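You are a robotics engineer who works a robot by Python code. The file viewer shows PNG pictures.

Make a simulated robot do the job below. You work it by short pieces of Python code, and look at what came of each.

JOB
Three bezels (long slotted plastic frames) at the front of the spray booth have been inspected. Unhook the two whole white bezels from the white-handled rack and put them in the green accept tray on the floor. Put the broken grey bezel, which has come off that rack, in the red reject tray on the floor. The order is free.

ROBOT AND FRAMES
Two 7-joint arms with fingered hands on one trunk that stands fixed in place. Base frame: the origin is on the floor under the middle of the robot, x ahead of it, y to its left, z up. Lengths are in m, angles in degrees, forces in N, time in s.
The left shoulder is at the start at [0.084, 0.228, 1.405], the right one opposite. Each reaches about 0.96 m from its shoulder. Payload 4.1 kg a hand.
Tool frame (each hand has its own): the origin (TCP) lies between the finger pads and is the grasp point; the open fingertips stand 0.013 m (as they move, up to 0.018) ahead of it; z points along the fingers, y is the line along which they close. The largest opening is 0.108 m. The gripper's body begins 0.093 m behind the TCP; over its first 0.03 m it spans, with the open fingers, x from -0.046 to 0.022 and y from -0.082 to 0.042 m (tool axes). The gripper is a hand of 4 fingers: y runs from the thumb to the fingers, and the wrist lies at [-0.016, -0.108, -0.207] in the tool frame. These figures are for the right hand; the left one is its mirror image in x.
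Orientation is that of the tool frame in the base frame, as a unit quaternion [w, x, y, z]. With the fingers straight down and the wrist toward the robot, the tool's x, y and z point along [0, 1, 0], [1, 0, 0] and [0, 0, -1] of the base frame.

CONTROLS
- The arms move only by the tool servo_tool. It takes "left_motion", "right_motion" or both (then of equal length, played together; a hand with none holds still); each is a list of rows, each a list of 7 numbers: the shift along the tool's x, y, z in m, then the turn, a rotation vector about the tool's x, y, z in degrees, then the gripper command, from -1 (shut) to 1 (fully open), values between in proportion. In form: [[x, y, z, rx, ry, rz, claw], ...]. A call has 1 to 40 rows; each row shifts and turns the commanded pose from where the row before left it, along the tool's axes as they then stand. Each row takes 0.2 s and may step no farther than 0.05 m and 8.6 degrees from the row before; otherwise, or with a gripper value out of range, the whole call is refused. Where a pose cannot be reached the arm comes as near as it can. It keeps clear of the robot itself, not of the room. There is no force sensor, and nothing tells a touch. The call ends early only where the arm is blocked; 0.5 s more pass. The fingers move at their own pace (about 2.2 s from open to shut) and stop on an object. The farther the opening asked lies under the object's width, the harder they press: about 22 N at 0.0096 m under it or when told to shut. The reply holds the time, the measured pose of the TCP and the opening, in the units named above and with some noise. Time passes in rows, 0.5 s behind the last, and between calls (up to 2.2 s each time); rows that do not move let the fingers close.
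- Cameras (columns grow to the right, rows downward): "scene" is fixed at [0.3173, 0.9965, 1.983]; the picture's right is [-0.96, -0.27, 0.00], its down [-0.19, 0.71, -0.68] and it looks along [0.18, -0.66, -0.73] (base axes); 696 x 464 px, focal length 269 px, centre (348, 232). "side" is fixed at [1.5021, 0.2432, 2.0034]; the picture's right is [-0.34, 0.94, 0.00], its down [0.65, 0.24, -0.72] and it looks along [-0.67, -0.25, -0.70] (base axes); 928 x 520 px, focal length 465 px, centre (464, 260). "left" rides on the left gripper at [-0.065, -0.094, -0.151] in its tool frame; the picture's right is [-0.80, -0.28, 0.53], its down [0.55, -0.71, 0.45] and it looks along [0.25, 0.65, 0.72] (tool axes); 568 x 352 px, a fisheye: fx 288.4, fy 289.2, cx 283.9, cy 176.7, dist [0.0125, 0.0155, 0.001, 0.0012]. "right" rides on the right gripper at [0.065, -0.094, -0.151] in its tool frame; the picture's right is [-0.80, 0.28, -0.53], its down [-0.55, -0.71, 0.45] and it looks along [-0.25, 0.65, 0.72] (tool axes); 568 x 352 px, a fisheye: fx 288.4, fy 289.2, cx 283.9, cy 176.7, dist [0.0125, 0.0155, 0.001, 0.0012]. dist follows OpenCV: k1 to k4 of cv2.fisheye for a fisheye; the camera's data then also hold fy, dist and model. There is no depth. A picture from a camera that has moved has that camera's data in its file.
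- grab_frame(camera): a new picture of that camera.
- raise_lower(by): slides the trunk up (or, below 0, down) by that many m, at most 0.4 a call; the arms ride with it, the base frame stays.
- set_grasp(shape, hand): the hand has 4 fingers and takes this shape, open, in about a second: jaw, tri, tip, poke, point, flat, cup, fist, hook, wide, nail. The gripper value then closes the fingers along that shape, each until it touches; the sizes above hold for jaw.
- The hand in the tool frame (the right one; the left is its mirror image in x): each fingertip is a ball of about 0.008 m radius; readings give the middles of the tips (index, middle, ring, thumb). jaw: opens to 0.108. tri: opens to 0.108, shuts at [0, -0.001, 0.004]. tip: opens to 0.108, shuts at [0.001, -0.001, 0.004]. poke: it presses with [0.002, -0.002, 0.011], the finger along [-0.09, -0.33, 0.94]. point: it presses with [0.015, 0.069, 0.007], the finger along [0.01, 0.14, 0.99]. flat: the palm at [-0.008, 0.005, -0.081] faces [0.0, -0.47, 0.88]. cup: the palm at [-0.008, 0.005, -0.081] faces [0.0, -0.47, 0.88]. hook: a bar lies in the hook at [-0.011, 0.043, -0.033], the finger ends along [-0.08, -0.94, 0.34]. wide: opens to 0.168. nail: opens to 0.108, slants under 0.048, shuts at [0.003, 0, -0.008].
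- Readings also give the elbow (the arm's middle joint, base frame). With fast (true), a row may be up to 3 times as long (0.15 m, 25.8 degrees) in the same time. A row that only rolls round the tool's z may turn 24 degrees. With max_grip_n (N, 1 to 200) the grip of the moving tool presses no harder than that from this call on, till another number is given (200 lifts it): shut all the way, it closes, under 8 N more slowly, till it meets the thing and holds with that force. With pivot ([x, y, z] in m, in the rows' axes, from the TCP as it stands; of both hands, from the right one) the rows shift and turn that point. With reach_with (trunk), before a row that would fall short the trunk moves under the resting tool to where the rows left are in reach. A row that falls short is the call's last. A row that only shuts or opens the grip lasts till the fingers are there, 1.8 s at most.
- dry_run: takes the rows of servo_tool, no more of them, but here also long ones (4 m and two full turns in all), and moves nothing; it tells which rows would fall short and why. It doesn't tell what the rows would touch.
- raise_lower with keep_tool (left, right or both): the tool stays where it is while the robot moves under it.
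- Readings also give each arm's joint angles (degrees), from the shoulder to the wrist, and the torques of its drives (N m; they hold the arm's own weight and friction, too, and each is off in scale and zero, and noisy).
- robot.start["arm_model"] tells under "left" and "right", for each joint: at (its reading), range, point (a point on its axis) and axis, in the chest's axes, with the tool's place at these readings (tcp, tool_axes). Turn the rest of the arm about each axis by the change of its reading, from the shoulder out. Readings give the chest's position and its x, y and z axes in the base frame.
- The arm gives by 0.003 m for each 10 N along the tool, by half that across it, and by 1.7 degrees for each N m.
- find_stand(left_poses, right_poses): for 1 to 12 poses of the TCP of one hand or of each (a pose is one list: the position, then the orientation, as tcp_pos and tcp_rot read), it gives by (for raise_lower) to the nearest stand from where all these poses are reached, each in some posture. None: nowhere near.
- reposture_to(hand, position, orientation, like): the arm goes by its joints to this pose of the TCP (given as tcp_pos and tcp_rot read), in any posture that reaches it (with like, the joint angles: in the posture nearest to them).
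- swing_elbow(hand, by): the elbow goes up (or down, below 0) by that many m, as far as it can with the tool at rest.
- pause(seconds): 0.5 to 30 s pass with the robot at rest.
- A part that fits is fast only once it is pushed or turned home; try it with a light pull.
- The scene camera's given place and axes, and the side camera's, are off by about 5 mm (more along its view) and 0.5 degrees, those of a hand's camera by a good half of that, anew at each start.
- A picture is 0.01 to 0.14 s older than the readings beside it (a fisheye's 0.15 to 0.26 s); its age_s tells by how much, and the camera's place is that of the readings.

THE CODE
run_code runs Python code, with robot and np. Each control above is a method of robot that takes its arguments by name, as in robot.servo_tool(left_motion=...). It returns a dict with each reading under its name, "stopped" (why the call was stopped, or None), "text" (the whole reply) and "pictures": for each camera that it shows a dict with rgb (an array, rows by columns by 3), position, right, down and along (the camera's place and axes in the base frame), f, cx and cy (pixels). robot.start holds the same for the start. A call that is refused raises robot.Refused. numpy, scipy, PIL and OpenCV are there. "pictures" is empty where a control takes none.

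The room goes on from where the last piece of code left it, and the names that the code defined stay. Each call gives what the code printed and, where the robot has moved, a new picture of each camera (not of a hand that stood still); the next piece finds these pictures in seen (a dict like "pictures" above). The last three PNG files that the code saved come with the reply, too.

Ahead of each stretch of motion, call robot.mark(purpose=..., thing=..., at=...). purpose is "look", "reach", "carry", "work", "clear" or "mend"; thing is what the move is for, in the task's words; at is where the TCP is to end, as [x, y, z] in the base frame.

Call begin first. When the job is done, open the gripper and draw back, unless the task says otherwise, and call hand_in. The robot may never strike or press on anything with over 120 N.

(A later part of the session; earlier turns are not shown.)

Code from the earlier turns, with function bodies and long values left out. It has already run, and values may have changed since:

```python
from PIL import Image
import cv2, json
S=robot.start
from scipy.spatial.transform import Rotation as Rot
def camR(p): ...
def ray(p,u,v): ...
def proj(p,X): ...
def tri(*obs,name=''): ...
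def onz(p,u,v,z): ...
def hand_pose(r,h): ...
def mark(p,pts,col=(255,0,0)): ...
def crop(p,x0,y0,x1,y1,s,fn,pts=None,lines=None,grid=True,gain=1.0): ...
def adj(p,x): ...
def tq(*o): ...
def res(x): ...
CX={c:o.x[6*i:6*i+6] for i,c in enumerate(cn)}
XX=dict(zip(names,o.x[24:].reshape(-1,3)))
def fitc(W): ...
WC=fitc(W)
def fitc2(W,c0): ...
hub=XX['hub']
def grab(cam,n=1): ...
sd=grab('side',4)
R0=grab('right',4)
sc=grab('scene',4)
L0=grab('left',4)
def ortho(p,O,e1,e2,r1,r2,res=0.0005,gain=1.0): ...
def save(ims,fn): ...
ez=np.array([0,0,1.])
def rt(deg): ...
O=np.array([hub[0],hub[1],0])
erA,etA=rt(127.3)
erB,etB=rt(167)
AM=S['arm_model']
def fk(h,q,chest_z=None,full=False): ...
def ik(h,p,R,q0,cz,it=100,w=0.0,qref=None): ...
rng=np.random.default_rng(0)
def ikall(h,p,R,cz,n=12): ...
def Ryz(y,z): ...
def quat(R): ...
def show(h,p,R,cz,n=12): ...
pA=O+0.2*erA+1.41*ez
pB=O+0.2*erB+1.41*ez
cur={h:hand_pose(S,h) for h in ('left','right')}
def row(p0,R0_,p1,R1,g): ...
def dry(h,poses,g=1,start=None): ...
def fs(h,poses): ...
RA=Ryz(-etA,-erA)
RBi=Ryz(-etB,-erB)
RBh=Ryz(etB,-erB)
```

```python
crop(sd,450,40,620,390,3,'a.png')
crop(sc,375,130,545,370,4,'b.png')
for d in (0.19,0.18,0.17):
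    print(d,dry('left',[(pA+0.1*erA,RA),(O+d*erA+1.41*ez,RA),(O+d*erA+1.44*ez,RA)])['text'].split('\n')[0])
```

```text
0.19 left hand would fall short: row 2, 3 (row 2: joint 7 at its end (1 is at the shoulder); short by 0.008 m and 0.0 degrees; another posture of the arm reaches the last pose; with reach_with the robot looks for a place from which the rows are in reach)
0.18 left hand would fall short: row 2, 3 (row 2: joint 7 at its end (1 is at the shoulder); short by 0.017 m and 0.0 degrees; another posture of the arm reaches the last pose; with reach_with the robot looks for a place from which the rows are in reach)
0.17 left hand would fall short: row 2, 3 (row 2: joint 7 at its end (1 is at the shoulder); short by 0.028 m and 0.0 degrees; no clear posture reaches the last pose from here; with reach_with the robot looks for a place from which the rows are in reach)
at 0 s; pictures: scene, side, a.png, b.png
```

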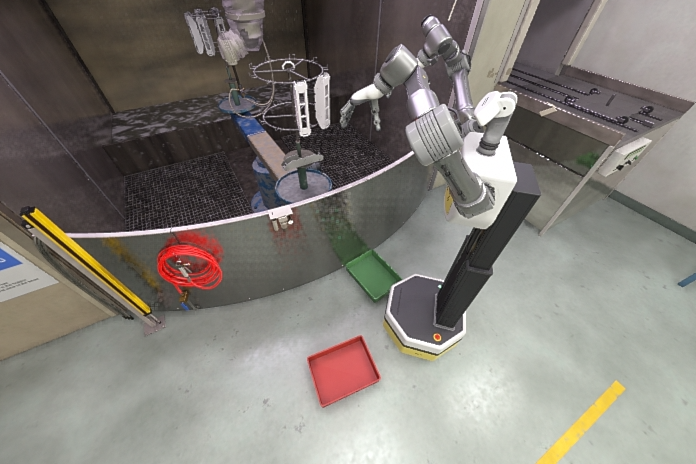

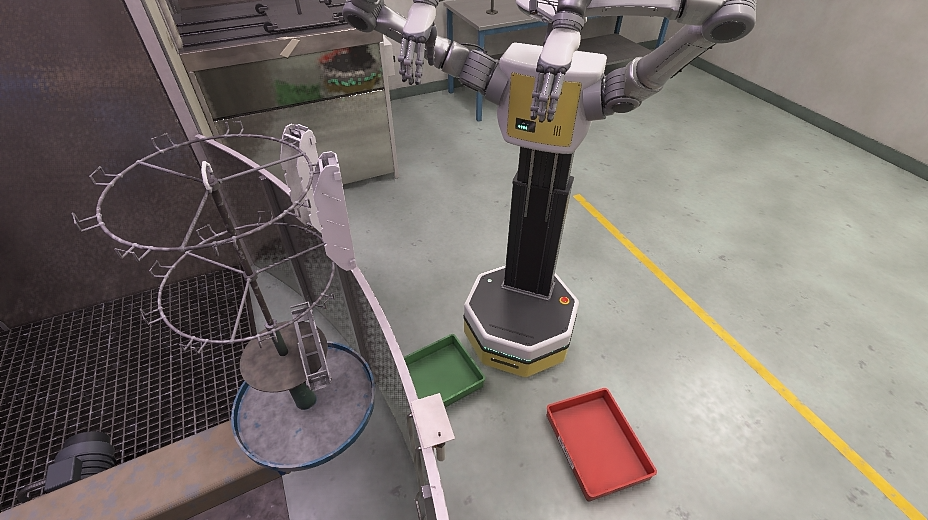

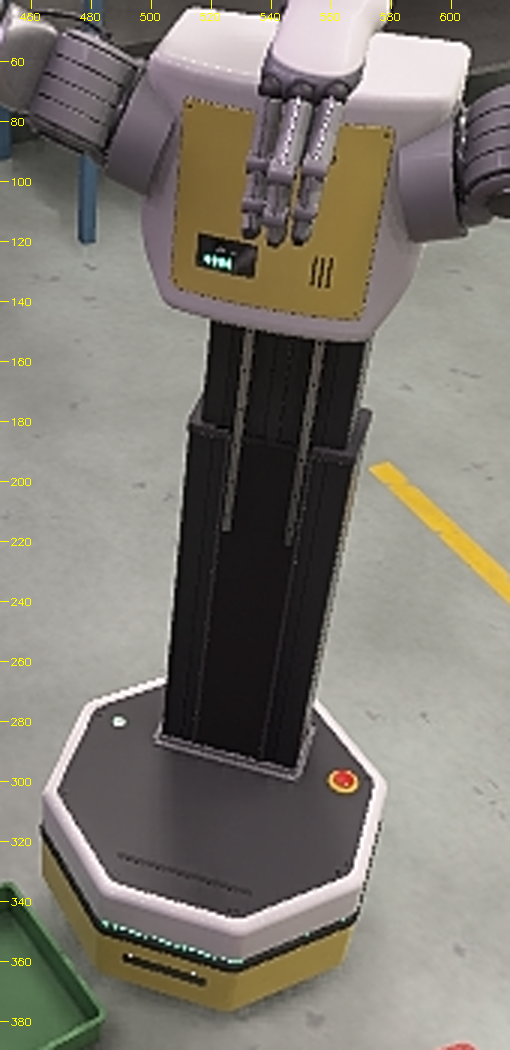

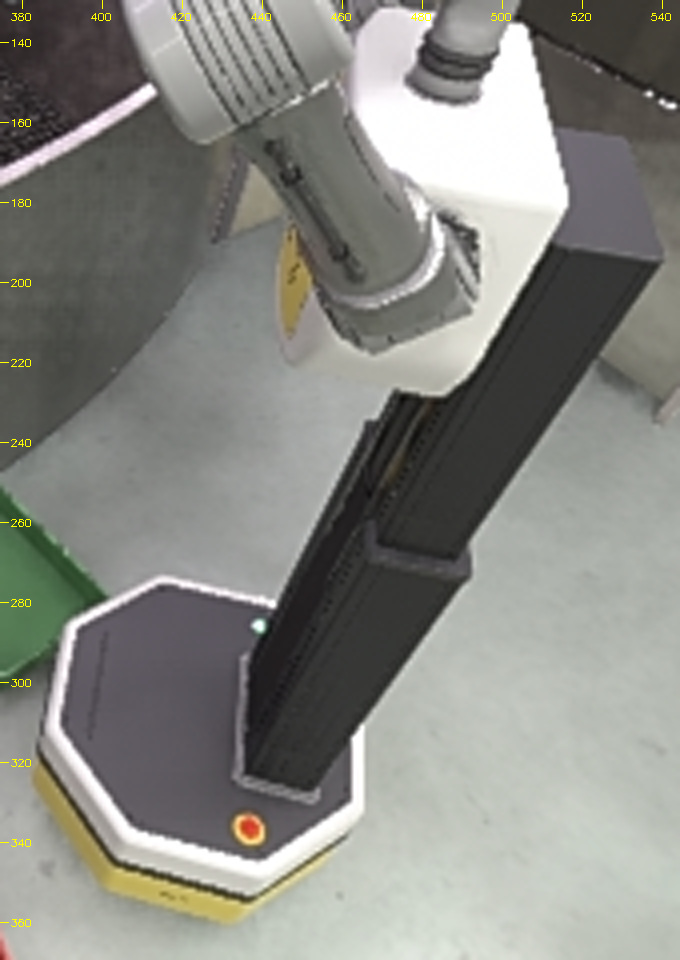

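```python
tri((sd,564,299.5),(sc,436.7,336.5),name='estop')
tri((sd,489.5,280),(sc,439.7,286),name='lamp')
tri((sd,529.5,346),(sc,388.5,311),(R0,50,298),name='base front-left')
tri((sd,485,334),(sc,392.5,285.5),(R0,90,323),(L0,492,339),name='base front-right')
tri((sd,568.5,331),(sc,407,339),(R0,5.5,305),name='base left-front')
for u,v in [(464,303),(480,274),(578,300)]: print(onz(sd,u,v,0.28))
tri((sd,570.5,146),(sc,448,213),name='chest plate low left')
o_,d=ray(sd,579.5,82); print(o_+d*(0.15-o_[0])/d[0])
o_,d=ray(sd,507,134); print(o_+d*(0.15-o_[0])/d[0])
```

```text
estop [-0.078   0.1942  0.2569] [[0.2, 0.3], [0.1, -0.2]]
lamp [-0.0823 -0.1955  0.2524] [[0.0, 0.0], [-0.0, -0.0]]
base front-left [0.2512 0.1014 0.2559] [[-0.2, 0.5], [0.1, -0.3], [-0.5, 0.1]]
base front-right [ 0.2589 -0.1043  0.2583] [[0.7, 0.8], [-0.4, -0.3], [-0.5, -0.7], [1.8, 0.5]]
base left-front [0.1051 0.2553 0.2517] [[0.7, 1.0], [0.1, -0.8], [-0.4, 0.5]]
[ 0.1306 -0.258   0.28  ]
[-0.081  -0.2477  0.28  ]
[-0.0789  0.2586  0.28  ]
chest plate low left [0.1211 0.1078 1.2155] [[-0.5, -1.3], [-0.7, 0.9]]
[0.15   0.1057 1.4357]
[ 0.15   -0.0988  1.2296]
at 0 s; pictures: none, as the robot has not moved
```

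```python
G=np.array([XX[k] for k in ('g1','g2','g3','g4')]); Gc=G.mean(0); gl=(G[2]+G[3]-G[0]-G[1]); gl[2]=0; print(np.linalg.norm(gl)/2); gl/=np.linalg.norm(gl); gw=np.cross(ez,gl); Gc[2]=0
Rr=np.array([XX[k] for k in ('r1','r2','r3','r4')]); Rc_=Rr.mean(0); rl=(Rr[1]+Rr[2]-Rr[0]-Rr[3]); rl[2]=0; print(np.linalg.norm(rl)/2); rl/=np.linalg.norm(rl); rw=np.cross(ez,rl); Rc_[2]=0
print(Gc,gl,gw,Rc_,rl,rw)
def Rz(d): return Rot.from_euler('z',d,degrees=True).as_matrix()
def Rax(a,d): a=np.array(a,float); return Rot.from_rotvec(a/np.linalg.norm(a)*np.radians(d)).as_matrix()
for sgn in (1,-1):
  for pitch in (0,20,-20):
    R=Rax(gw,pitch)@Ryz(sgn*gw,-ez); p=Gc+0.07*gw+0.04*ez
    print('left',sgn,pitch,R[:,2],fs('left',[(p,R)]),' right',fs('right',[(Gc-0.06*gw+0.04*ez,R)]))
```

```text
0.40393095338743457
0.4043136729084921
[ 0.4274 -0.313   0.    ] [ 0.781  -0.6246  0.    ] [ 0.6246  0.781  -0.    ] [0.4708 0.4808 0.    ] [0.7919 0.6106 0.    ] [-0.6106  0.7919  0.    ]
left 1 0 [ 0.  0. -1.] by: None  right by: -0.7
left 1 20 [-0.2671  0.2136 -0.9397] by: None  right by: -0.8
left 1 -20 [ 0.2671 -0.2136 -0.9397] by: None  right by: -0.7
left -1 0 [ 0.  0. -1.] by: None  right by: -0.7
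left -1 20 [-0.2671  0.2136 -0.9397] by: None  right by: -0.8
left -1 -20 [ 0.2671 -0.2136 -0.9397] by: -0.8  right by: -0.7
at 0 s; pictures: scene, side
```

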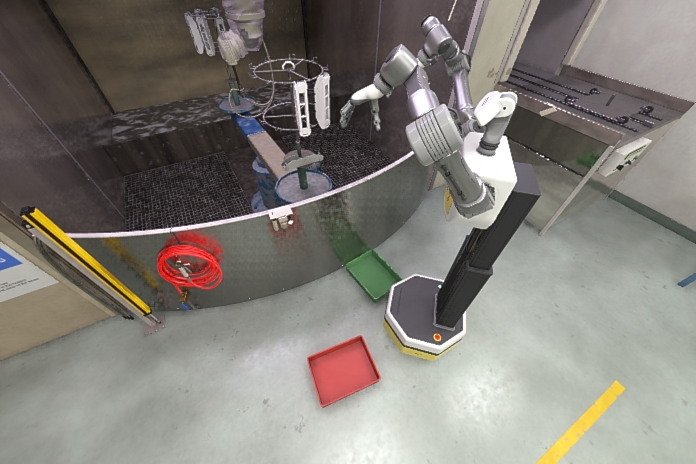

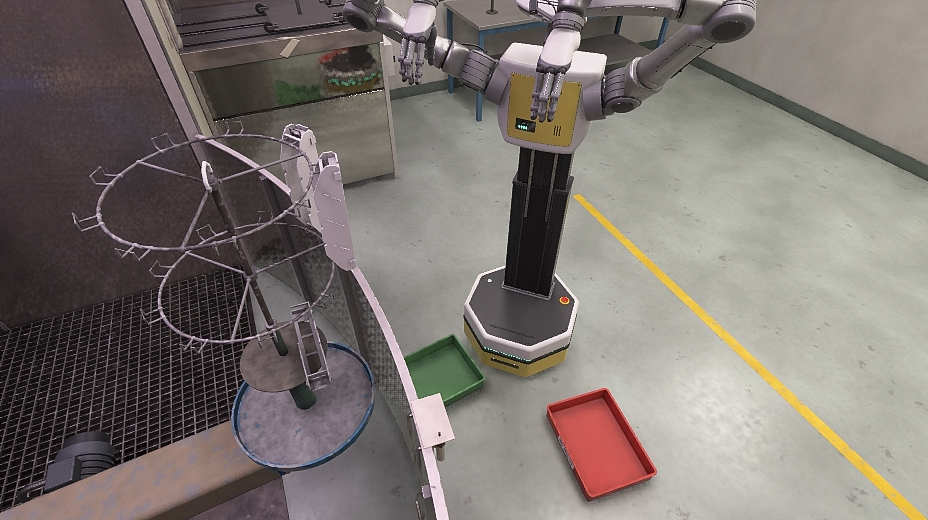

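```python
gu,gv=rt(44.2)  # gu along, gv to the left (near wall side)
Og=np.array([0.975,-0.3795,0])
ims=[ortho(c,Og+0.025*gv,gu,ez,(-0.16,0.16),(0.98,1.12)) for c in (sc,L0,R0)]
ims2=[ortho(c,Og-0.025*gv,gu,ez,(-0.16,0.16),(0.96,1.10)) for c in (sc,L0,R0)]
Image.fromarray(np.hstack([np.vstack(ims),np.vstack(ims2)])).save('a.png')
Image.fromarray(np.vstack([ortho(sd,Og+z*ez,gu,gv,(-0.2,0.2),(-0.09,0.06),res=0.0004) for z in (1.003,1.04,1.058)])).save('b.png')
```

```text
at 0 s; pictures: a.png, b.png
```

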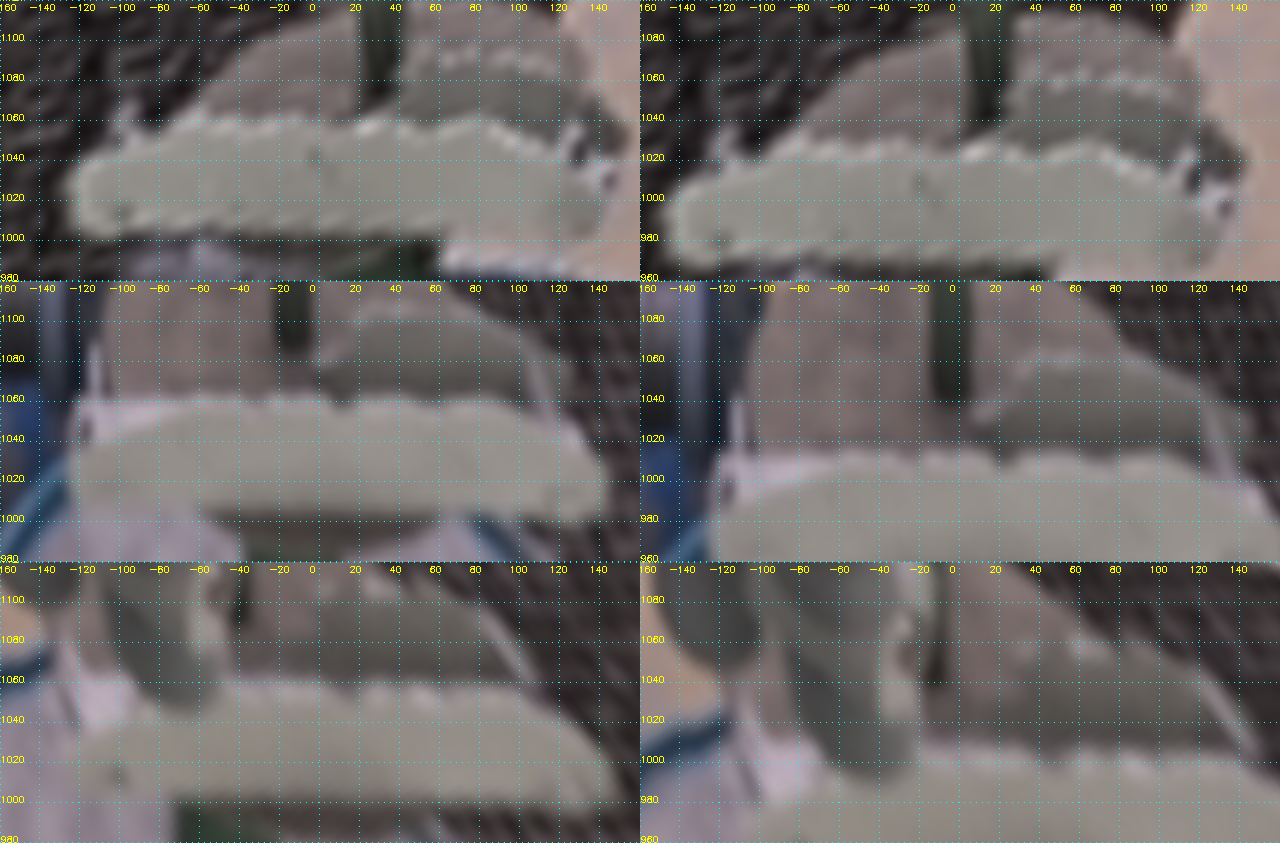

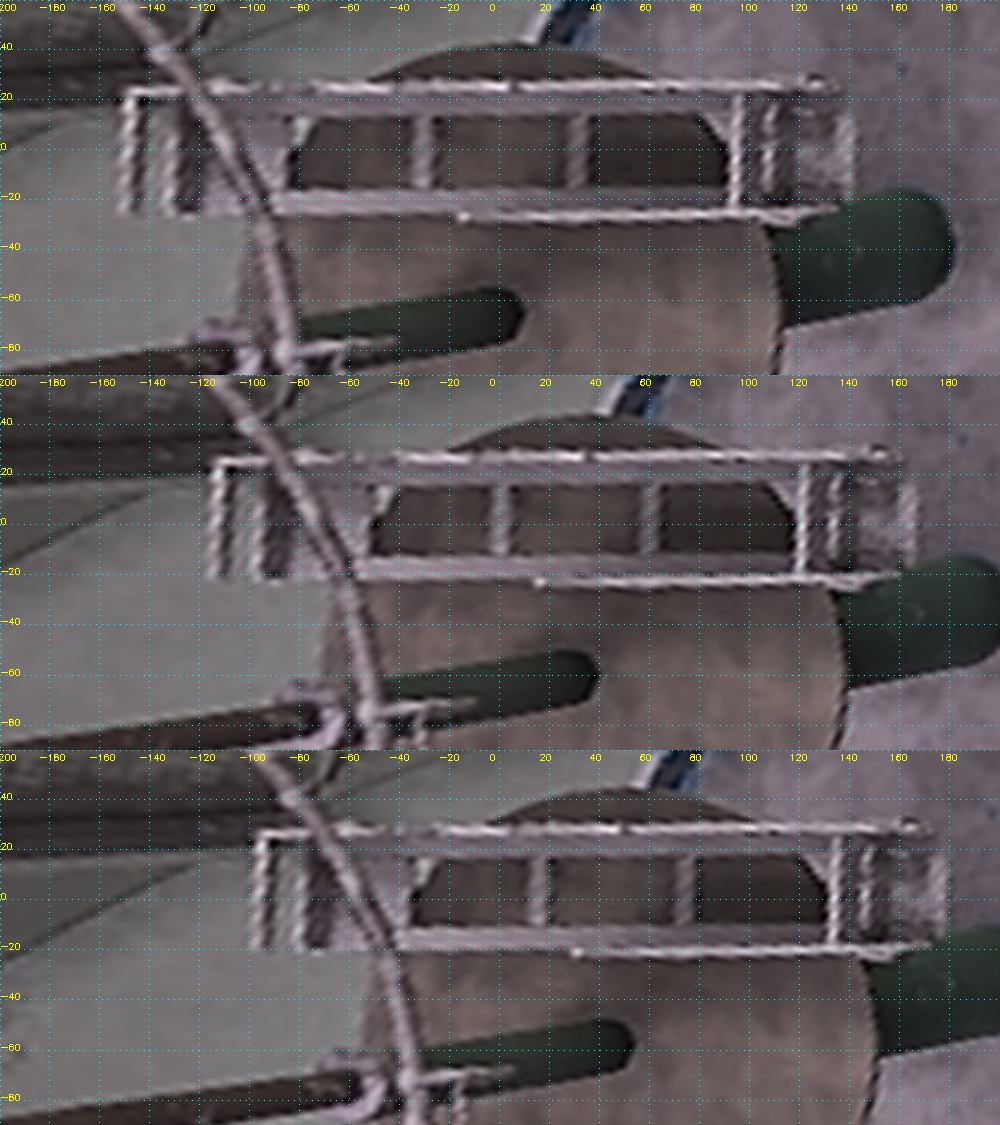

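```python
def Rgrey(th,u=None):
    u=gu if u is None else u; v=np.cross(ez,u); t=np.radians(th); return Ryz(-v,np.cos(t)*u-np.sin(t)*ez)
for th in (35,45,55):
    for u in (-0.04,-0.02,0.0):
        p=Og+u*gu+0.026*gv+1.042*ez
        print(th,u,fs('right',[(p,Rgrey(th))]),end=' | ')
    print()
def greycorners(p,u,u0):
    v=np.cross(ez,u); return np.array([p+(a-u0)*u+(b-0.026)*v for a in (-0.125,0.147) for b in (-0.026,0.031)])
def redpose(head,u0,mg=0.02):
    u,v=rt(head); c=greycorners(np.zeros(3),u,u0); a=c@rl; b=c@rw
    return Rc_+(-0.19+mg-a.min())*rl+(-0.14+mg-b.min())*rw+0.048*ez,u,(a.max()-a.min(),b.max()-b.min())
for th in (35,45,55):
  for head in (38,55,70,85,100):
    p,u,ext=redpose(head,-0.02); R=Rgrey(th,u)
    o_=ikall('right',p,R,0.50,6); e,q=min(o_,key=lambda a:a[0])
    print(th,head,p,np.round(ext,3),fs('right',[(p,R)]),round(e,4),np.round(q),fk('right',q,0.5,True)[2][3])
```

```text
35 -0.04 by: -0.2 | 35 -0.02 by: -0.2 | 35 0.0 by: -0.2 | 
45 -0.04 by: -0.2 | 45 -0.02 by: -0.2 | 45 0.0 by: None | 
55 -0.04 by: -0.2 | 55 -0.02 by: None | 55 0.0 by: None | 
35 38 [0.4604 0.3878 0.048 ] [0.272 0.059] by: None 0.0621 [  54.  -22. -108.   62.    1.  -91. -171.] [ 0.3083 -0.0331  0.2684]
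35 55 [0.4405 0.4082 0.048 ] [0.277 0.136] by: None 0.0335 [ 41. -22. -99.  57. -21. -76. 171.] [ 0.2646 -0.0454  0.2254]
35 70 [0.4206 0.4171 0.048 ] [0.26  0.194] by: None 0.0001 [ 36. -22. -73.  66. 150.  64. -42.] [ 0.2526 -0.0493  0.2154]
35 85 [0.4    0.4167 0.048 ] [0.226 0.239] by: None 0.0 [  53.  -16. -108.   64.  -17.  -57.  171.] [ 0.323  -0.0691  0.2549]
35 100 [0.38   0.4072 0.048 ] [0.177 0.267] by: None 0.0 [  74.  -15. -126.   70.  -16.  -47. -164.] [ 0.3843 -0.0491  0.3496]
45 38 [0.4604 0.3878 0.048 ] [0.272 0.059] by: None 0.064 [ 46. -22. -74.  66. 163.  92. -29.] [ 0.293  -0.0382  0.2512]
45 55 [0.4405 0.4082 0.048 ] [0.277 0.136] by: None 0.0462 [  54.  -22. -104.   63.    1.  -82.  171.] [ 0.309  -0.0321  0.2699]
45 70 [0.4206 0.4171 0.048 ] [0.26  0.194] by: None 0.0115 [  52.  -22. -103.   62.   -5.  -72.  162.] [ 0.301  -0.035   0.2603]
45 85 [0.4    0.4167 0.048 ] [0.226 0.239] by: None 0.0 [ 25. -22. -80.  61. -29. -54. 126.] [ 0.2031 -0.0575  0.1865]
45 100 [0.38   0.4072 0.048 ] [0.177 0.267] by: None 0.0 [  71.  -14. -118.   74.   -2.  -49.  171.] [ 0.3823 -0.0548  0.3399]
55 38 [0.4604 0.3878 0.048 ] [0.272 0.059] by: None 0.069 [ 59. -22. -98.  65.  16. -94. 171.] [ 0.3233 -0.0253  0.2902]
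55 55 [0.4405 0.4082 0.048 ] [0.277 0.136] by: None 0.0528 [  69.  -22.  -85.   60. -163.   82.  -30.] [ 0.3501 -0.0091  0.3423]
55 70 [0.4206 0.4171 0.048 ] [0.26  0.194] by: None 0.0306 [  70.  -22.  -88.   61. -163.   73.  -37.] [ 0.3512 -0.008   0.3454]
55 85 [0.4    0.4167 0.048 ] [0.226 0.239] by: None 0.0 [ 44. -22. -93.  63.  -6. -67. 132.] [ 0.2779 -0.0415  0.2372]
55 100 [0.38   0.4072 0.048 ] [0.177 0.267] by: None 0.0 [  80.  -19.  -99.   67. -156.   52.  -42.] [ 0.3781 -0.011   0.3907]
at 0 s; pictures: scene, side
```

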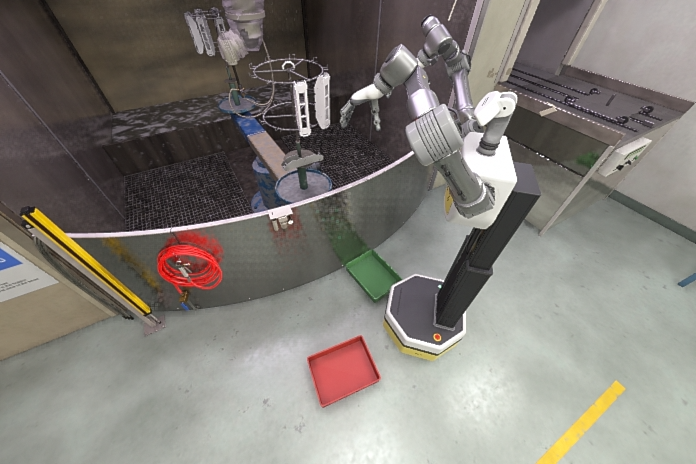

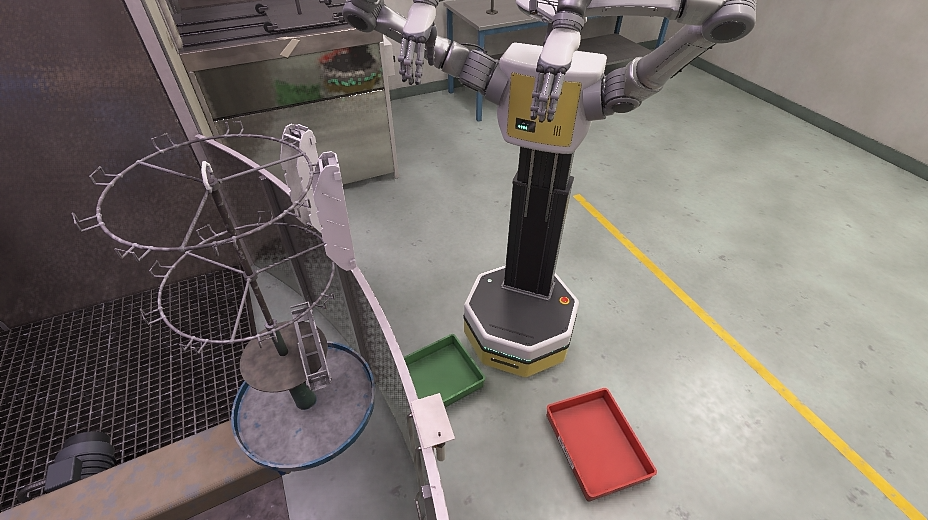

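```python
from scipy.spatial.transform import Slerp
from scipy.interpolate import PchipInterpolator
def claw(w): return float(np.clip(2*w/0.108-1,-1,1))
def path(start,wps,vmax=0.04,wmax=7.0,n=None,ease=True,smooth=True):
    # flowing path through waypoints (p,R); returns poses, one per row
    ps=np.array([start[0]]+[w[0] for w in wps]); Rs=Rot.from_matrix([start[1]]+[w[1] for w in wps])
    c=[max(np.linalg.norm(ps[i+1]-ps[i])/vmax,np.degrees((Rs[i].inv()*Rs[i+1]).magnitude())/wmax,1e-3) for i in range(len(wps))]
    s=np.r_[0,np.cumsum(c)]
    fp=PchipInterpolator(s,ps) if (smooth and len(wps)>1) else (lambda t:np.array([np.interp(t,s,ps[:,k]) for k in range(3)]).T)
    sl=Slerp(s,Rs)
    N=n or int(np.ceil(s[-1]+(2 if ease else 0)))
    while True:
        w=np.ones(N)
        if ease and N>=4: w[0]=w[-1]=0.35; w[1]=w[-2]=0.75
        t=np.clip(np.cumsum(w)/w.sum()*s[-1],0,s[-1]); P_=fp(t); R_=sl(t).as_matrix()
        if np.linalg.norm(np.diff(np.vstack([ps[0],P_]),axis=0),axis=1).max()<=0.049 or n: break
        N+=1
    return list(zip(P_,R_))
def rows_of(start,poses,g):
    p,R=start; out=[]; g=np.broadcast_to(g,len(poses))
    for (p1,R1),gi in zip(poses,g): out.append([float(a) for a in row(p,R,p1,R1,gi)]); p,R=p1,R1
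    return out
def seg(a,b,n=8): return a+(b-a)*np.linspace(0,1,n)[:,None]
def d_wall(X):
    r=np.hypot(X[:,0]-WC[0],X[:,1]-WC[1]); return np.hypot(np.maximum(abs(r-WC[2])-0.02,0),np.maximum(X[:,2]-0.885,0))
def d_box(X,c,h): return np.linalg.norm(np.maximum(abs(X-c)-h,0),axis=1)
def d_base(X):
    r=np.maximum(np.maximum(abs(X[:,0]),abs(X[:,1])),(abs(X[:,0])+abs(X[:,1]))/2**.5); return np.hypot(np.maximum(r-0.26,0),np.maximum(X[:,2]-0.258,0))
def d_rack(X):
    r=np.hypot(X[:,0]-hub[0],X[:,1]-hub[1]); return np.hypot(np.maximum(r-0.205,0),np.maximum(abs(X[:,2]-1.415)-0.13,0))
def body(h,q,cz):
    t,R,pts,ax=fk(h,q,cz,True); m=1 if h=='right' else -1; wr=t+R@[-0.016*m,-0.108,-0.207]
    B=[(seg(pts[1],pts[3]),0.06),(seg(pts[3],wr),0.055),(seg(wr,t+R@[-0.012*m,-0.01,-0.1]),0.045),((t+R@[0.065*m,-0.094,-0.151])[None],0.03)]
    return np.vstack([b for b,r in B]),np.concatenate([[r]*len(b) for b,r in B])
def clear(h,q,cz):
    X,r=body(h,q,cz)
    return dict(wall=(d_wall(X)-r).min(),base=(d_base(X)-r).min(),rack=(d_rack(X)-r).min(),chest=(d_box(X[10:],[0.04,0,cz-0.03],[0.095,0.15,0.16])-r[10:]).min())
def sim(h,q,poses,cz,every=4,quiet=False):
    Q=[]
    for i,(p,R) in enumerate(poses):
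        q,e=ik(h,p,R,q,cz,40); Q.append(q)
        if not quiet and (i%every==every-1 or i==len(poses)-1 or e>2e-3): print(i,np.round(p,3),np.round(q).astype(int),'e%.3f'%e,np.round(fk(h,q,cz,True)[2][3],2),{k:round(float(v),2) for k,v in clear(h,q,cz).items()})
    return Q
pB=O+0.199*erB+1.408*ez
placeB=Gc-0.06*gw+0.04*ez
for nm,RB,sg in (('handshake',RBh,-1),('inverted',RBi,1)):
    print(nm); Rt=Ryz(sg*gw,-ez)
    w=[(pB+0.1*erB,RB),(pB,RB),(pB+0.025*ez,RB),(pB+0.025*ez+0.07*erB,RB),(placeB+1.0*ez,Rt),(placeB+0.75*ez,Rt)]
    ps=path(cur['right'],w,smooth=False); Q=sim('right',S['right_joint angles'],ps,1.3683,every=5)
    print(clear('right',Q[-1],1.3683-0.75))
    print(dry('right',w)['text'].split('\n')[0])
```

```text
handshake
4 [ 0.478 -0.286  1.491] [ 115  101  -68  123  -91   81 -106] e0.000 [ 0.15 -0.58  1.55] {'wall': 0.66, 'base': 1.08, 'rack': 0.34, 'chest': 0.22}
9 [ 0.562 -0.309  1.462] [ 107   98  -72  132 -124   78  -60] e0.000 [ 0.17 -0.58  1.54] {'wall': 0.61, 'base': 1.08, 'rack': 0.29, 'chest': 0.2}
14 [ 0.646 -0.333  1.433] [  97   82  -76  129 -153  100  -20] e0.000 [ 0.28 -0.54  1.52] {'wall': 0.53, 'base': 1.07, 'rack': 0.22, 'chest': 0.25}
19 [ 0.744 -0.359  1.408] [  95   63  -85  105 -163  109    8] e0.000 [ 0.38 -0.47  1.49] {'wall': 0.47, 'base': 1.07, 'rack': 0.12, 'chest': 0.33}
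24 [ 0.73  -0.36   1.413] [  99   65  -87  106 -156  109    8] e0.000 [ 0.37 -0.47  1.51] {'wall': 0.48, 'base': 1.07, 'rack': 0.14, 'chest': 0.32}
29 [ 0.597 -0.36   1.267] [  96   68  -89  116 -122  114   14] e0.000 [ 0.35 -0.49  1.5 ] {'wall': 0.41, 'base': 1.07, 'rack': 0.25, 'chest': 0.28}
34 [ 0.464 -0.36   1.121] [  81   71  -90  118 -101  107   14] e0.000 [ 0.34 -0.52  1.44] {'wall': 0.34, 'base': 0.95, 'rack': 0.27, 'chest': 0.27}
39 [ 0.39  -0.36   0.952] [  64   65  -95  108 -101   94    8] e0.000 [ 0.34 -0.52  1.34] {'wall': 0.24, 'base': 0.79, 'rack': 0.33, 'chest': 0.28}
44 [ 0.39 -0.36  0.79] [  52   51  -99   86 -109   83    4] e0.000 [ 0.35 -0.48  1.23] {'wall': 0.13, 'base': 0.64, 'rack': 0.39, 'chest': 0.29}
{'wall': np.float64(0.11983842191499292), 'base': np.float64(0.187291451368312), 'rack': np.float64(0.8636575129395239), 'chest': np.float64(0.2935627263754967)}
every row is in reach
inverted
4 [ 0.486 -0.288  1.488] [ 115   94  -68  120  -92   84 -149] e0.000 [ 0.19 -0.56  1.56] {'wall': 0.66, 'base': 1.08, 'rack': 0.33, 'chest': 0.2}
9 [ 0.581 -0.315  1.456] [ 105   97  -72  125 -116   58 -168] e0.000 [ 0.18 -0.58  1.54] {'wall': 0.61, 'base': 1.08, 'rack': 0.27, 'chest': 0.24}
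14 [ 0.676 -0.341  1.423] [ 109   96  -97  121 -155   27 -169] e0.000 [ 0.19 -0.57  1.54] {'wall': 0.48, 'base': 1.08, 'rack': 0.19, 'chest': 0.31}
16 [ 0.714 -0.352  1.41 ] [ 108   94  -99  113 -163   14 -171] e0.024 [ 0.21 -0.57  1.53] {'wall': 0.46, 'base': 1.08, 'rack': 0.15, 'chest': 0.34}
17 [ 0.747 -0.359  1.408] [ 109   90 -103  105 -163    9 -171] e0.033 [ 0.23 -0.56  1.54] {'wall': 0.46, 'base': 1.08, 'rack': 0.12, 'chest': 0.35}
18 [ 0.785 -0.368  1.408] [ 107   85 -102   96 -163    5 -171] e0.034 [ 0.26 -0.54  1.54] {'wall': 0.46, 'base': 1.08, 'rack': 0.08, 'chest': 0.36}
19 [ 0.817 -0.376  1.415] [ 106   81 -102   89 -163    1 -171] e0.031 [ 0.28 -0.53  1.54] {'wall': 0.46, 'base': 1.08, 'rack': 0.05, 'chest': 0.37}
20 [ 0.797 -0.371  1.433] [ 109   84 -103   93 -163    3 -171] e0.024 [ 0.26 -0.54  1.55] {'wall': 0.47, 'base': 1.08, 'rack': 0.07, 'chest': 0.36}
21 [ 0.758 -0.362  1.433] [ 112   88 -104  102 -163    7 -171] e0.024 [ 0.23 -0.55  1.55] {'wall': 0.47, 'base': 1.08, 'rack': 0.11, 'chest': 0.35}
22 [ 0.729 -0.36   1.411] [ 107   92 -100  109 -163   11 -171] e0.007 [ 0.22 -0.57  1.53] {'wall': 0.45, 'base': 1.08, 'rack': 0.14, 'chest': 0.35}
24 [ 0.676 -0.36   1.353] [ 117   96 -114  116 -153   13 -171] e0.000 [ 0.19 -0.57  1.54] {'wall': 0.43, 'base': 1.08, 'rack': 0.18, 'chest': 0.33}
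28 [ 0.569 -0.36   1.236] [ 135   97 -146  123 -134   13 -171] e0.006 [ 0.16 -0.57  1.56] {'wall': 0.4, 'base': 1.03, 'rack': 0.26, 'chest': 0.3}
29 [ 0.543 -0.36   1.207] [ 132   98 -146  125 -131   13 -171] e0.012 [ 0.16 -0.58  1.55] {'wall': 0.38, 'base': 1.01, 'rack': 0.28, 'chest': 0.29}
30 [ 0.516 -0.36   1.178] [ 128   98 -146  126 -128   13 -171] e0.016 [ 0.16 -0.58  1.54] {'wall': 0.36, 'base': 0.99, 'rack': 0.3, 'chest': 0.27}
31 [ 0.49  -0.36   1.149] [ 124   98 -146  126 -125   12 -171] e0.020 [ 0.17 -0.58  1.53] {'wall': 0.35, 'base': 0.98, 'rack': 0.32, 'chest': 0.26}
32 [ 0.463 -0.36   1.12 ] [ 119   98 -146  127 -122   11 -171] e0.024 [ 0.17 -0.58  1.52] {'wall': 0.33, 'base': 0.95, 'rack': 0.34, 'chest': 0.25}
33 [ 0.437 -0.36   1.091] [ 113   97 -146  126 -120    9 -171] e0.028 [ 0.18 -0.58  1.52] {'wall': 0.31, 'base': 0.92, 'rack': 0.36, 'chest': 0.24}
34 [ 0.41  -0.36   1.062] [ 107   95 -146  125 -117    6 -171] e0.031 [ 0.19 -0.58  1.51] {'wall': 0.3, 'base': 0.89, 'rack': 0.39, 'chest': 0.23}
35 [ 0.39 -0.36  1.03] [ 105   90 -146  127 -163    3 -117] e0.027 [ 0.22 -0.57  1.51] {'wall': 0.27, 'base': 0.85, 'rack': 0.41, 'chest': 0.24}
39 [ 0.39  -0.36   0.873] [  61   81 -113  111 -163    1 -128] e0.000 [ 0.25 -0.58  1.38] {'wall': 0.18, 'base': 0.72, 'rack': 0.46, 'chest': 0.29}
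42 [ 0.39 -0.36  0.79] [  46   73 -101   99 -163   -1 -134] e0.000 [ 0.25 -0.57  1.3 ] {'wall': 0.16, 'base': 0.65, 'rack': 0.48, 'chest': 0.34}
{'wall': np.float64(0.14648185902493535), 'base': np.float64(0.18593160974549008), 'rack': np.float64(0.8689814400908196), 'chest': np.float64(0.3384561463904836)}
right hand would fall short: row 1, 2, 3, 4, 5, 6 (row 1: joint 5, 7 at its end (1 is at the shoulder); short by 0.016 m and 6.0 degrees; another posture of the arm reaches the last pose; with reach_with the robot looks for a place from which the rows are in reach)
at 0 s; pictures: scene, side
```

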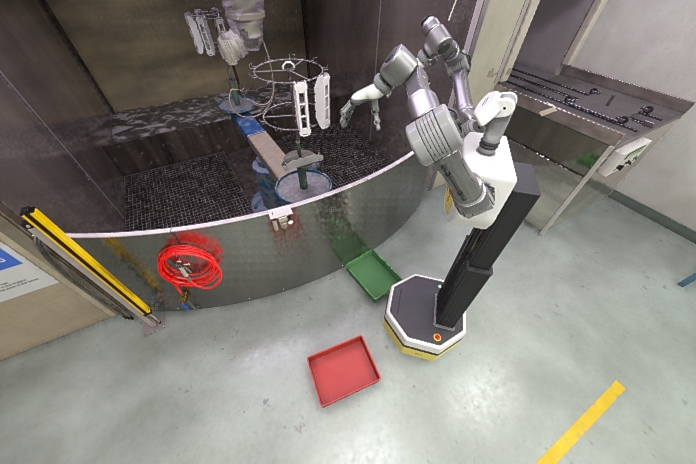

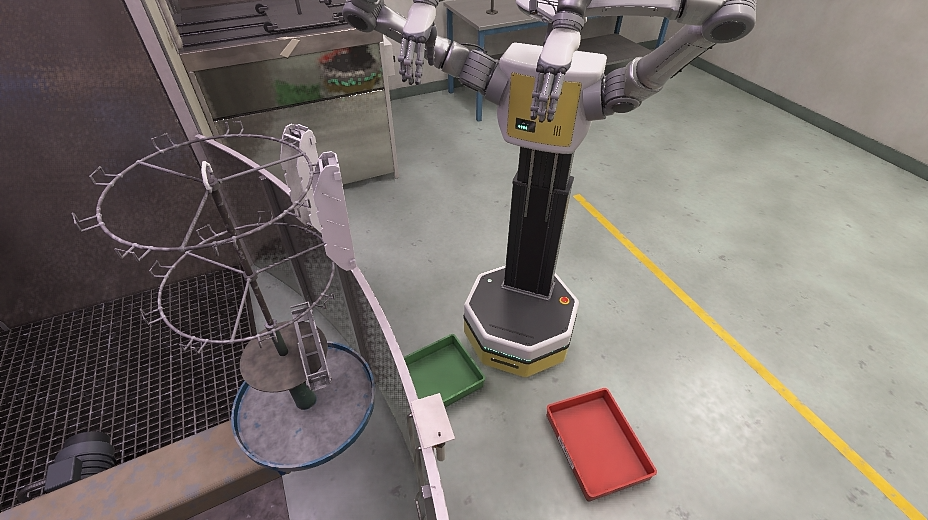

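```python
RtB=Ryz(-gw,-ez); RtA=Ryz(gw,-ez); placeA=Gc+0.06*gw+0.04*ez
q=[52,51,-99,86,-109,83,4]
cz1=1.3683-0.15
pG=Og-0.025*gu+0.026*gv+1.042*ez; RG=Rgrey(45)
hu=rt(85)[0]; pH=np.array([0.52,-0.08,1.15]); RH=Rgrey(45,hu)
st=(placeB+0.9*ez,RtB)
w=[(np.array([0.62,-0.38,1.13]),Rax(ez,-35)@Rax(gv,20)@RG),(pG+0.06*ez-0.05*gu,RG),(pG,RG),(pG+0.02*ez,RG),(pG+0.04*ez+0.1*gv,RG),(pH,RH)]
q=ik('right',*st,q,cz1)[0]
Q=sim('right',q,path(st,w,smooth=False),cz1,every=4)
print('to A')
pA=O+0.199*erA+1.408*ez
for cz2 in (cz1,1.3683):
    st=(pH+(cz2-cz1)*ez,RH)
    w=[(st[0]-0.07*RH[:,2],RH),(pA+0.1*erA,RA),(pA,RA),(pA+0.025*ez,RA),(pA+0.025*ez+0.07*erA,RA),(placeA+(1.0+cz2-1.3683)*ez,RtA),(placeA+(0.75+cz2-1.3683)*ez,RtA)]
    ps=path(st,w,smooth=False); q=Q[-1]
    for i,(p,R) in enumerate(ps):
        q,e=ik('right',p,R,q,cz2,40)
        if i%4==3: print(i,np.round(p,3),np.round(q).astype(int),'e%.3f'%e,np.round(fk('right',q,cz2,True)[2][3],2))
```

```text
3 [ 0.481 -0.368  1.015] [ 86  76 -87 116 -99 107 -11] e0.000 [ 0.31 -0.54  1.32] {'wall': 0.24, 'base': 0.86, 'rack': 0.27, 'chest': 0.29}
7 [ 0.597 -0.378  1.111] [  94   80  -84  111 -113   98  -39] e0.000 [ 0.29 -0.54  1.35] {'wall': 0.28, 'base': 0.92, 'rack': 0.2, 'chest': 0.31}
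11 [ 0.744 -0.395  1.118] [  88   77  -82   90 -119   66  -62] e0.000 [ 0.31 -0.54  1.33] {'wall': 0.26, 'base': 0.92, 'rack': 0.11, 'chest': 0.36}
15 [ 0.898 -0.413  1.102] [  77   62  -74   48  -92   34 -112] e0.000 [ 0.38 -0.49  1.25] {'wall': 0.27, 'base': 0.92, 'rack': 0.0, 'chest': 0.41}
19 [ 0.903 -0.341  1.072] [  80   58  -80   53 -103   32  -95] e0.000 [ 0.4  -0.46  1.26] {'wall': 0.23, 'base': 0.92, 'rack': 0.04, 'chest': 0.4}
23 [ 0.781 -0.249  1.099] [  85   71  -83   88 -117   37  -74] e0.000 [ 0.34 -0.51  1.31] {'wall': 0.23, 'base': 0.92, 'rack': 0.11, 'chest': 0.36}
27 [ 0.652 -0.166  1.124] [  88   78  -81  112 -116   38  -72] e0.000 [ 0.31 -0.54  1.33] {'wall': 0.28, 'base': 0.92, 'rack': 0.21, 'chest': 0.31}
31 [ 0.531 -0.087  1.148] [  92   80  -78  128 -114   40  -70] e0.000 [ 0.3  -0.54  1.35] {'wall': 0.36, 'base': 0.92, 'rack': 0.32, 'chest': 0.23}
32 [ 0.52 -0.08  1.15] [  92   79  -77  129 -114   40  -70] e0.000 [ 0.3  -0.54  1.35] {'wall': 0.37, 'base': 0.92, 'rack': 0.33, 'chest': 0.22}
to A
3 [ 0.536 -0.133  1.213] [ 99  86 -79 122 -93  44 -97] e0.000 [ 0.25 -0.55  1.38]
7 [ 0.599 -0.143  1.255] [ 110   75  -80  109  -96   62 -116] e0.000 [ 0.31 -0.5   1.42]
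11 [ 0.661 -0.154  1.296] [ 117   64  -85   97 -105   72 -135] e0.000 [ 0.34 -0.44  1.45]
15 [ 0.724 -0.165  1.338] [ 122   55  -91   88 -117   75 -153] e0.000 [ 0.36 -0.38  1.48]
19 [ 0.786 -0.175  1.379] [ 124   48  -98   81 -130   71 -169] e0.000 [ 0.37 -0.34  1.48]
23 [ 0.859 -0.22   1.408] [ 131   41 -121   70 -134   52 -171] e0.000 [ 0.37 -0.29  1.5 ]
27 [ 0.842 -0.207  1.425] [ 140   34 -138   70 -121   44 -165] e0.000 [ 0.34 -0.24  1.54]
31 [ 0.752 -0.221  1.297] [ 143   46 -137   93 -116   43 -155] e0.000 [ 0.31 -0.31  1.56]
35 [ 0.662 -0.235  1.169] [ 140   57 -137  109 -115   37 -147] e0.000 [ 0.3  -0.38  1.53]
39 [ 0.572 -0.249  1.041] [ 129   68 -138  120 -119   25 -142] e0.000 [ 0.3  -0.46  1.47]
43 [ 0.481 -0.264  0.914] [ 112   73 -142  120 -123    5 -142] e0.000 [ 0.31 -0.5   1.4 ]
47 [ 0.465 -0.266  0.762] [  73   71 -115  108 -133    7 -146] e0.000 [ 0.33 -0.54  1.24]
51 [ 0.465 -0.266  0.64 ] [  55   61 -105   92 -141    3 -147] e0.000 [ 0.33 -0.52  1.13]
3 [ 0.536 -0.133  1.353] [ 98  86 -79 123 -95  43 -96] e0.000 [ 0.26 -0.55  1.52]
7 [ 0.599 -0.143  1.365] [ 107   75  -82  112 -101   60 -112] e0.000 [ 0.31 -0.5   1.55]
11 [ 0.662 -0.154  1.377] [ 113   64  -87  104 -112   69 -127] e0.000 [ 0.35 -0.44  1.58]
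15 [ 0.724 -0.165  1.388] [ 117   54  -94   96 -125   74 -141] e0.000 [ 0.38 -0.38  1.6 ]
19 [ 0.787 -0.175  1.4  ] [ 118   45 -103   90 -140   73 -152] e0.000 [ 0.41 -0.33  1.59]
23 [ 0.86  -0.222  1.408] [ 115   43 -111   81 -154   65 -160] e0.000 [ 0.42 -0.32  1.57]
27 [ 0.84  -0.208  1.425] [ 118   44 -110   84 -150   66 -161] e0.000 [ 0.41 -0.32  1.59]
31 [ 0.731 -0.225  1.313] [ 115   58 -107  105 -136   63 -154] e0.000 [ 0.38 -0.41  1.58]
35 [ 0.622 -0.242  1.201] [ 108   71 -107  117 -126   49 -150] e0.000 [ 0.33 -0.49  1.55]
39 [ 0.513 -0.259  1.089] [  97   81 -116  120 -113   23 -161] e0.000 [ 0.29 -0.55  1.5 ]
43 [ 0.465 -0.266  0.951] [  76   75 -117  110 -109    6 -171] e0.000 [ 0.31 -0.55  1.41]
47 [ 0.465 -0.266  0.804] [  55   62 -106   91 -119    1 -169] e0.000 [ 0.32 -0.53  1.29]
at 0 s; pictures: none, as the robot has not moved
```

```python
last=S
def upd(r):
    global last
    last=r
    for h in ('left','right'): cur[h]=hand_pose(r,h)
def rep(r,hs):
    print('t',r['time_s'],'stopped',r['stopped'],'chest',r['chest position'])
    for h in hs: print(h,r[h+'_tcp_pos'],r[h+'_tcp_rot'],'w',r[h+'_gripper_width'],'q',r[h+'_joint angles'],'elbow',r[h+'_elbow'])
    ex=[l for l in r['text'].split('\n') if not any(l.startswith(k) for k in ('left_','right_','time_s','chest','trunk'))]
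    if ex: print(ex)
def go(moves,check=True,**kw):
    # moves: {hand:(poses,g)}
    a={h+'_motion':rows_of(cur[h],*moves[h]) for h in moves}
    if check:
        t=robot.dry_run(**a)['text']
        if 'every row is in reach' not in t: print('NOT RUN:',t); return None
    r=robot.servo_tool(**a,**kw); upd(r); rep(r,list(moves))
    for h in moves:
        p,R=moves[h][0][-1]; print(' err',h,cur[h][0]-p,round(np.degrees(Rot.from_matrix(R.T@cur[h][1]).magnitude()),2))
    return r
def mk(purpose,thing,at): robot.mark(purpose=purpose,thing=thing,at=[round(float(a),4) for a in at])
pre=pB+0.085*erB
mk('reach','white bezel (right one on the rack)',pB)
ps=path(cur['right'],[(pre,RBh)],wmax=7.8)
r=go({'right':(ps,np.linspace(1,claw(0.088),len(ps)))})
```

```text
t 4.3 stopped None chest [0.0054, -0.0007, 1.3688]
right [0.7357, -0.3552, 1.4095] [0.079, 0.702, -0.079, 0.703] w 0.0877 q [96.7, 64.0, -86.7, 107.4, -161.9, 110.5, 9.3] elbow [0.376, -0.4673, 1.5012]
["right joints allow a turn about the tool's z of: [290.0, -50.0]"]
 err right [0.0013 0.0012 0.0015] 0.19
at 4 s; pictures: scene, right, side
```

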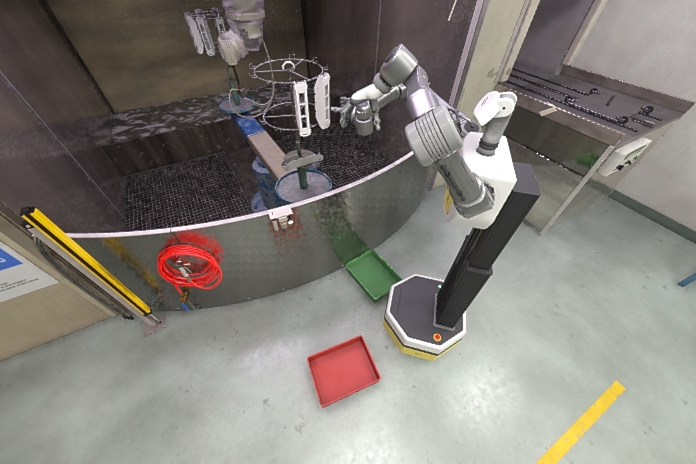

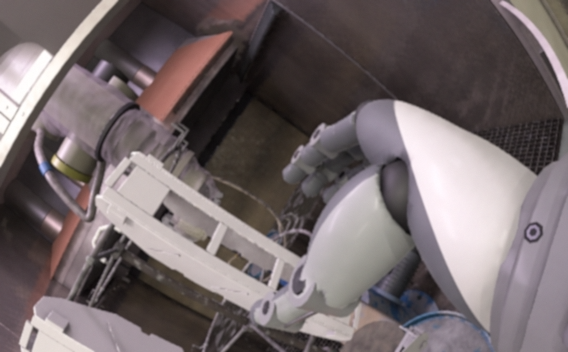

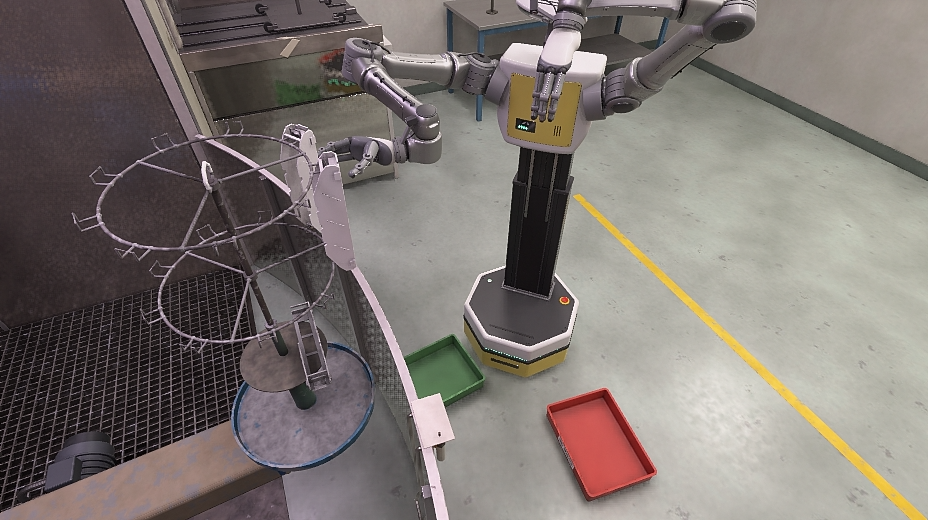

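```python
R1=grab('right',3); sd1=grab('side',2)
save([ortho(R1,O+0.222*erB,etB,ez,(-0.06,0.05),(1.24,1.57)),ortho(R1,O-0.025*etB,erB,ez,(0.14,0.26),(1.24,1.57)),ortho(R1,O+0.025*etA,erA,ez,(0.14,0.26),(1.24,1.57))],'a.png')
crop(R1,0,120,370,352,3,'b.png')
p,R=cur['right']
crop(sd1,280,110,450,280,6,'c.png',pts=[p+R@np.array(t) for t in last['right_fingertips']])
```

```text
at 4 s; pictures: a.png, b.png, c.png
```

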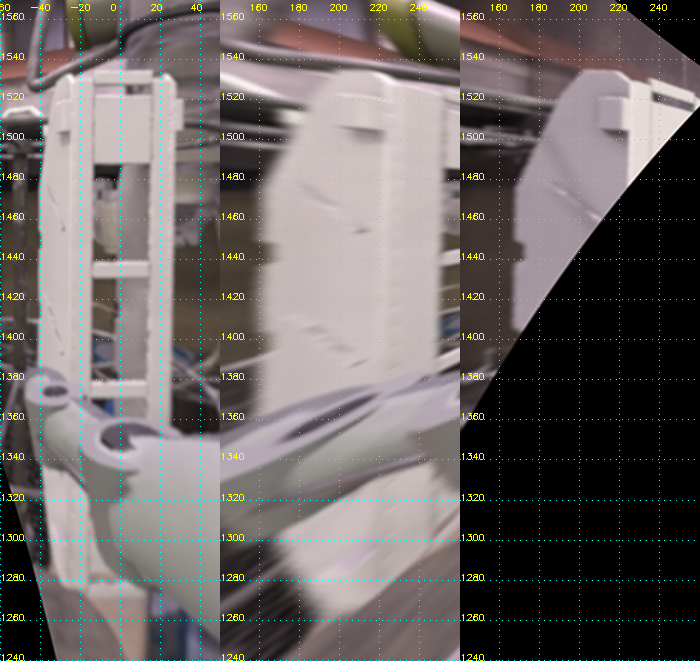

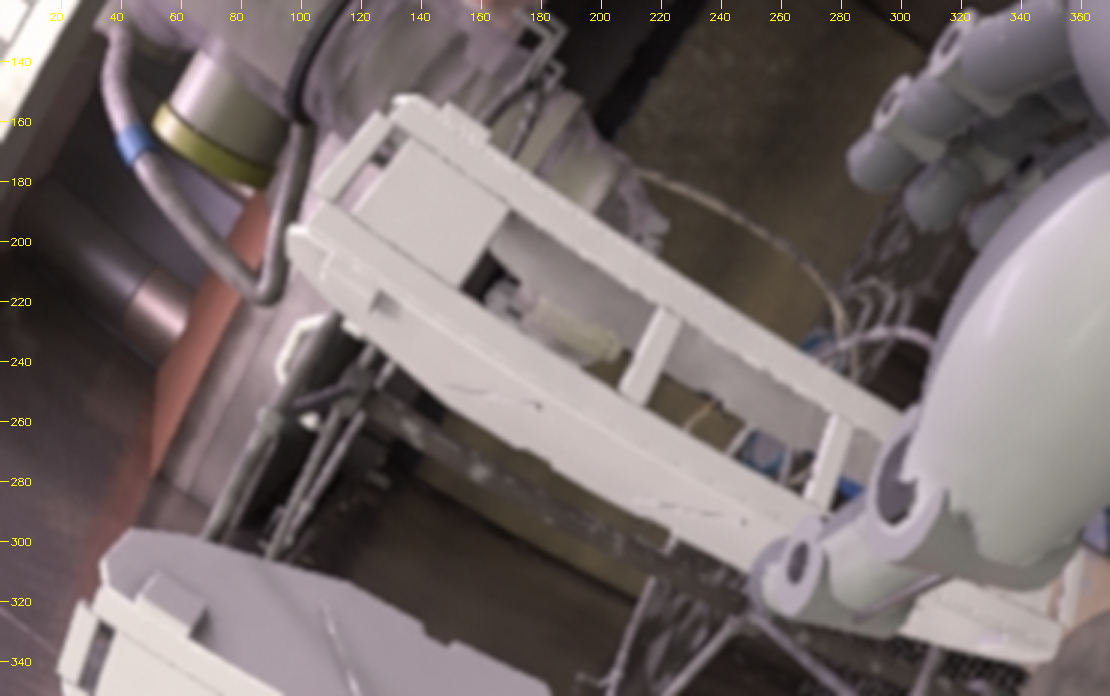

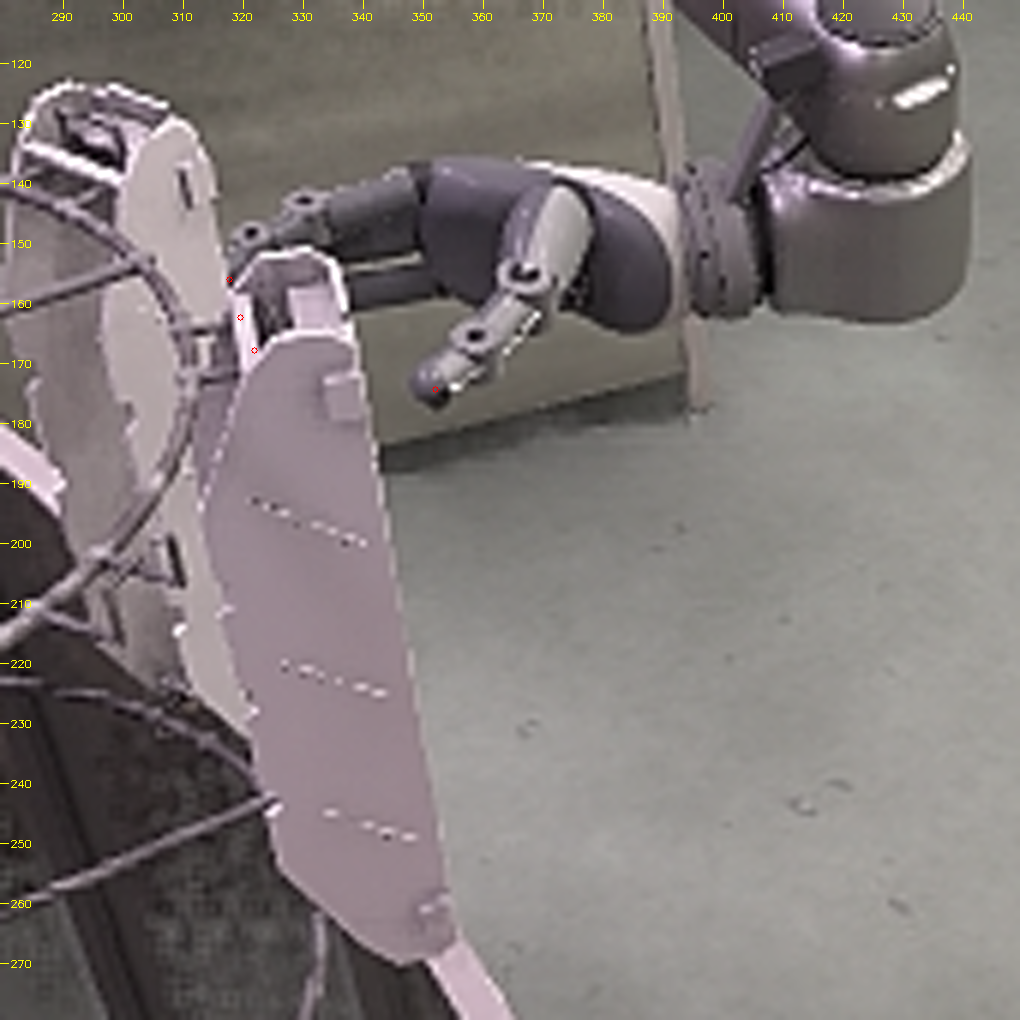

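```python
pB=O+0.198*erB+0.0012*etB+1.408*ez
ps=path(cur['right'],[(pB,RBh)],vmax=0.03)
g=[claw(0.088)]*(len(ps)-2)+[claw(0.08),claw(0.072)]
r=go({'right':(ps+[ps[-1]],g+[-1])},max_grip_n=20)
print(last['right_fingertips'])
sd1=adj(seen['side'],CX['sd']) if False else grab('side',1); R1=grab('right',1)
crop(sd1,260,105,420,280,6,'c.png')
crop(R1,0,60,400,352,3,'b.png')
```

```text
t 7.3 stopped None chest [0.0053, -0.0008, 1.3668]
right [0.8187, -0.377, 1.4077] [0.081, 0.703, -0.08, 0.702] w 0.0467 q [105.7, 56.4, -104.0, 87.2, -154.5, 94.1, 15.6] elbow [0.399, -0.4154, 1.5314]
["right joints allow a turn about the tool's z of: [290.0, -50.0]"]
 err right [ 0.0008 -0.0001 -0.0003] 0.14
[[0.0087, 0.0298, 0.0039], [-0.0104, 0.0311, 0.0042], [-0.0267, 0.0312, 0.0006], [-0.0034, -0.0336, 0.0023]]
at 7 s; pictures: scene, right, side, c.png, b.png
```

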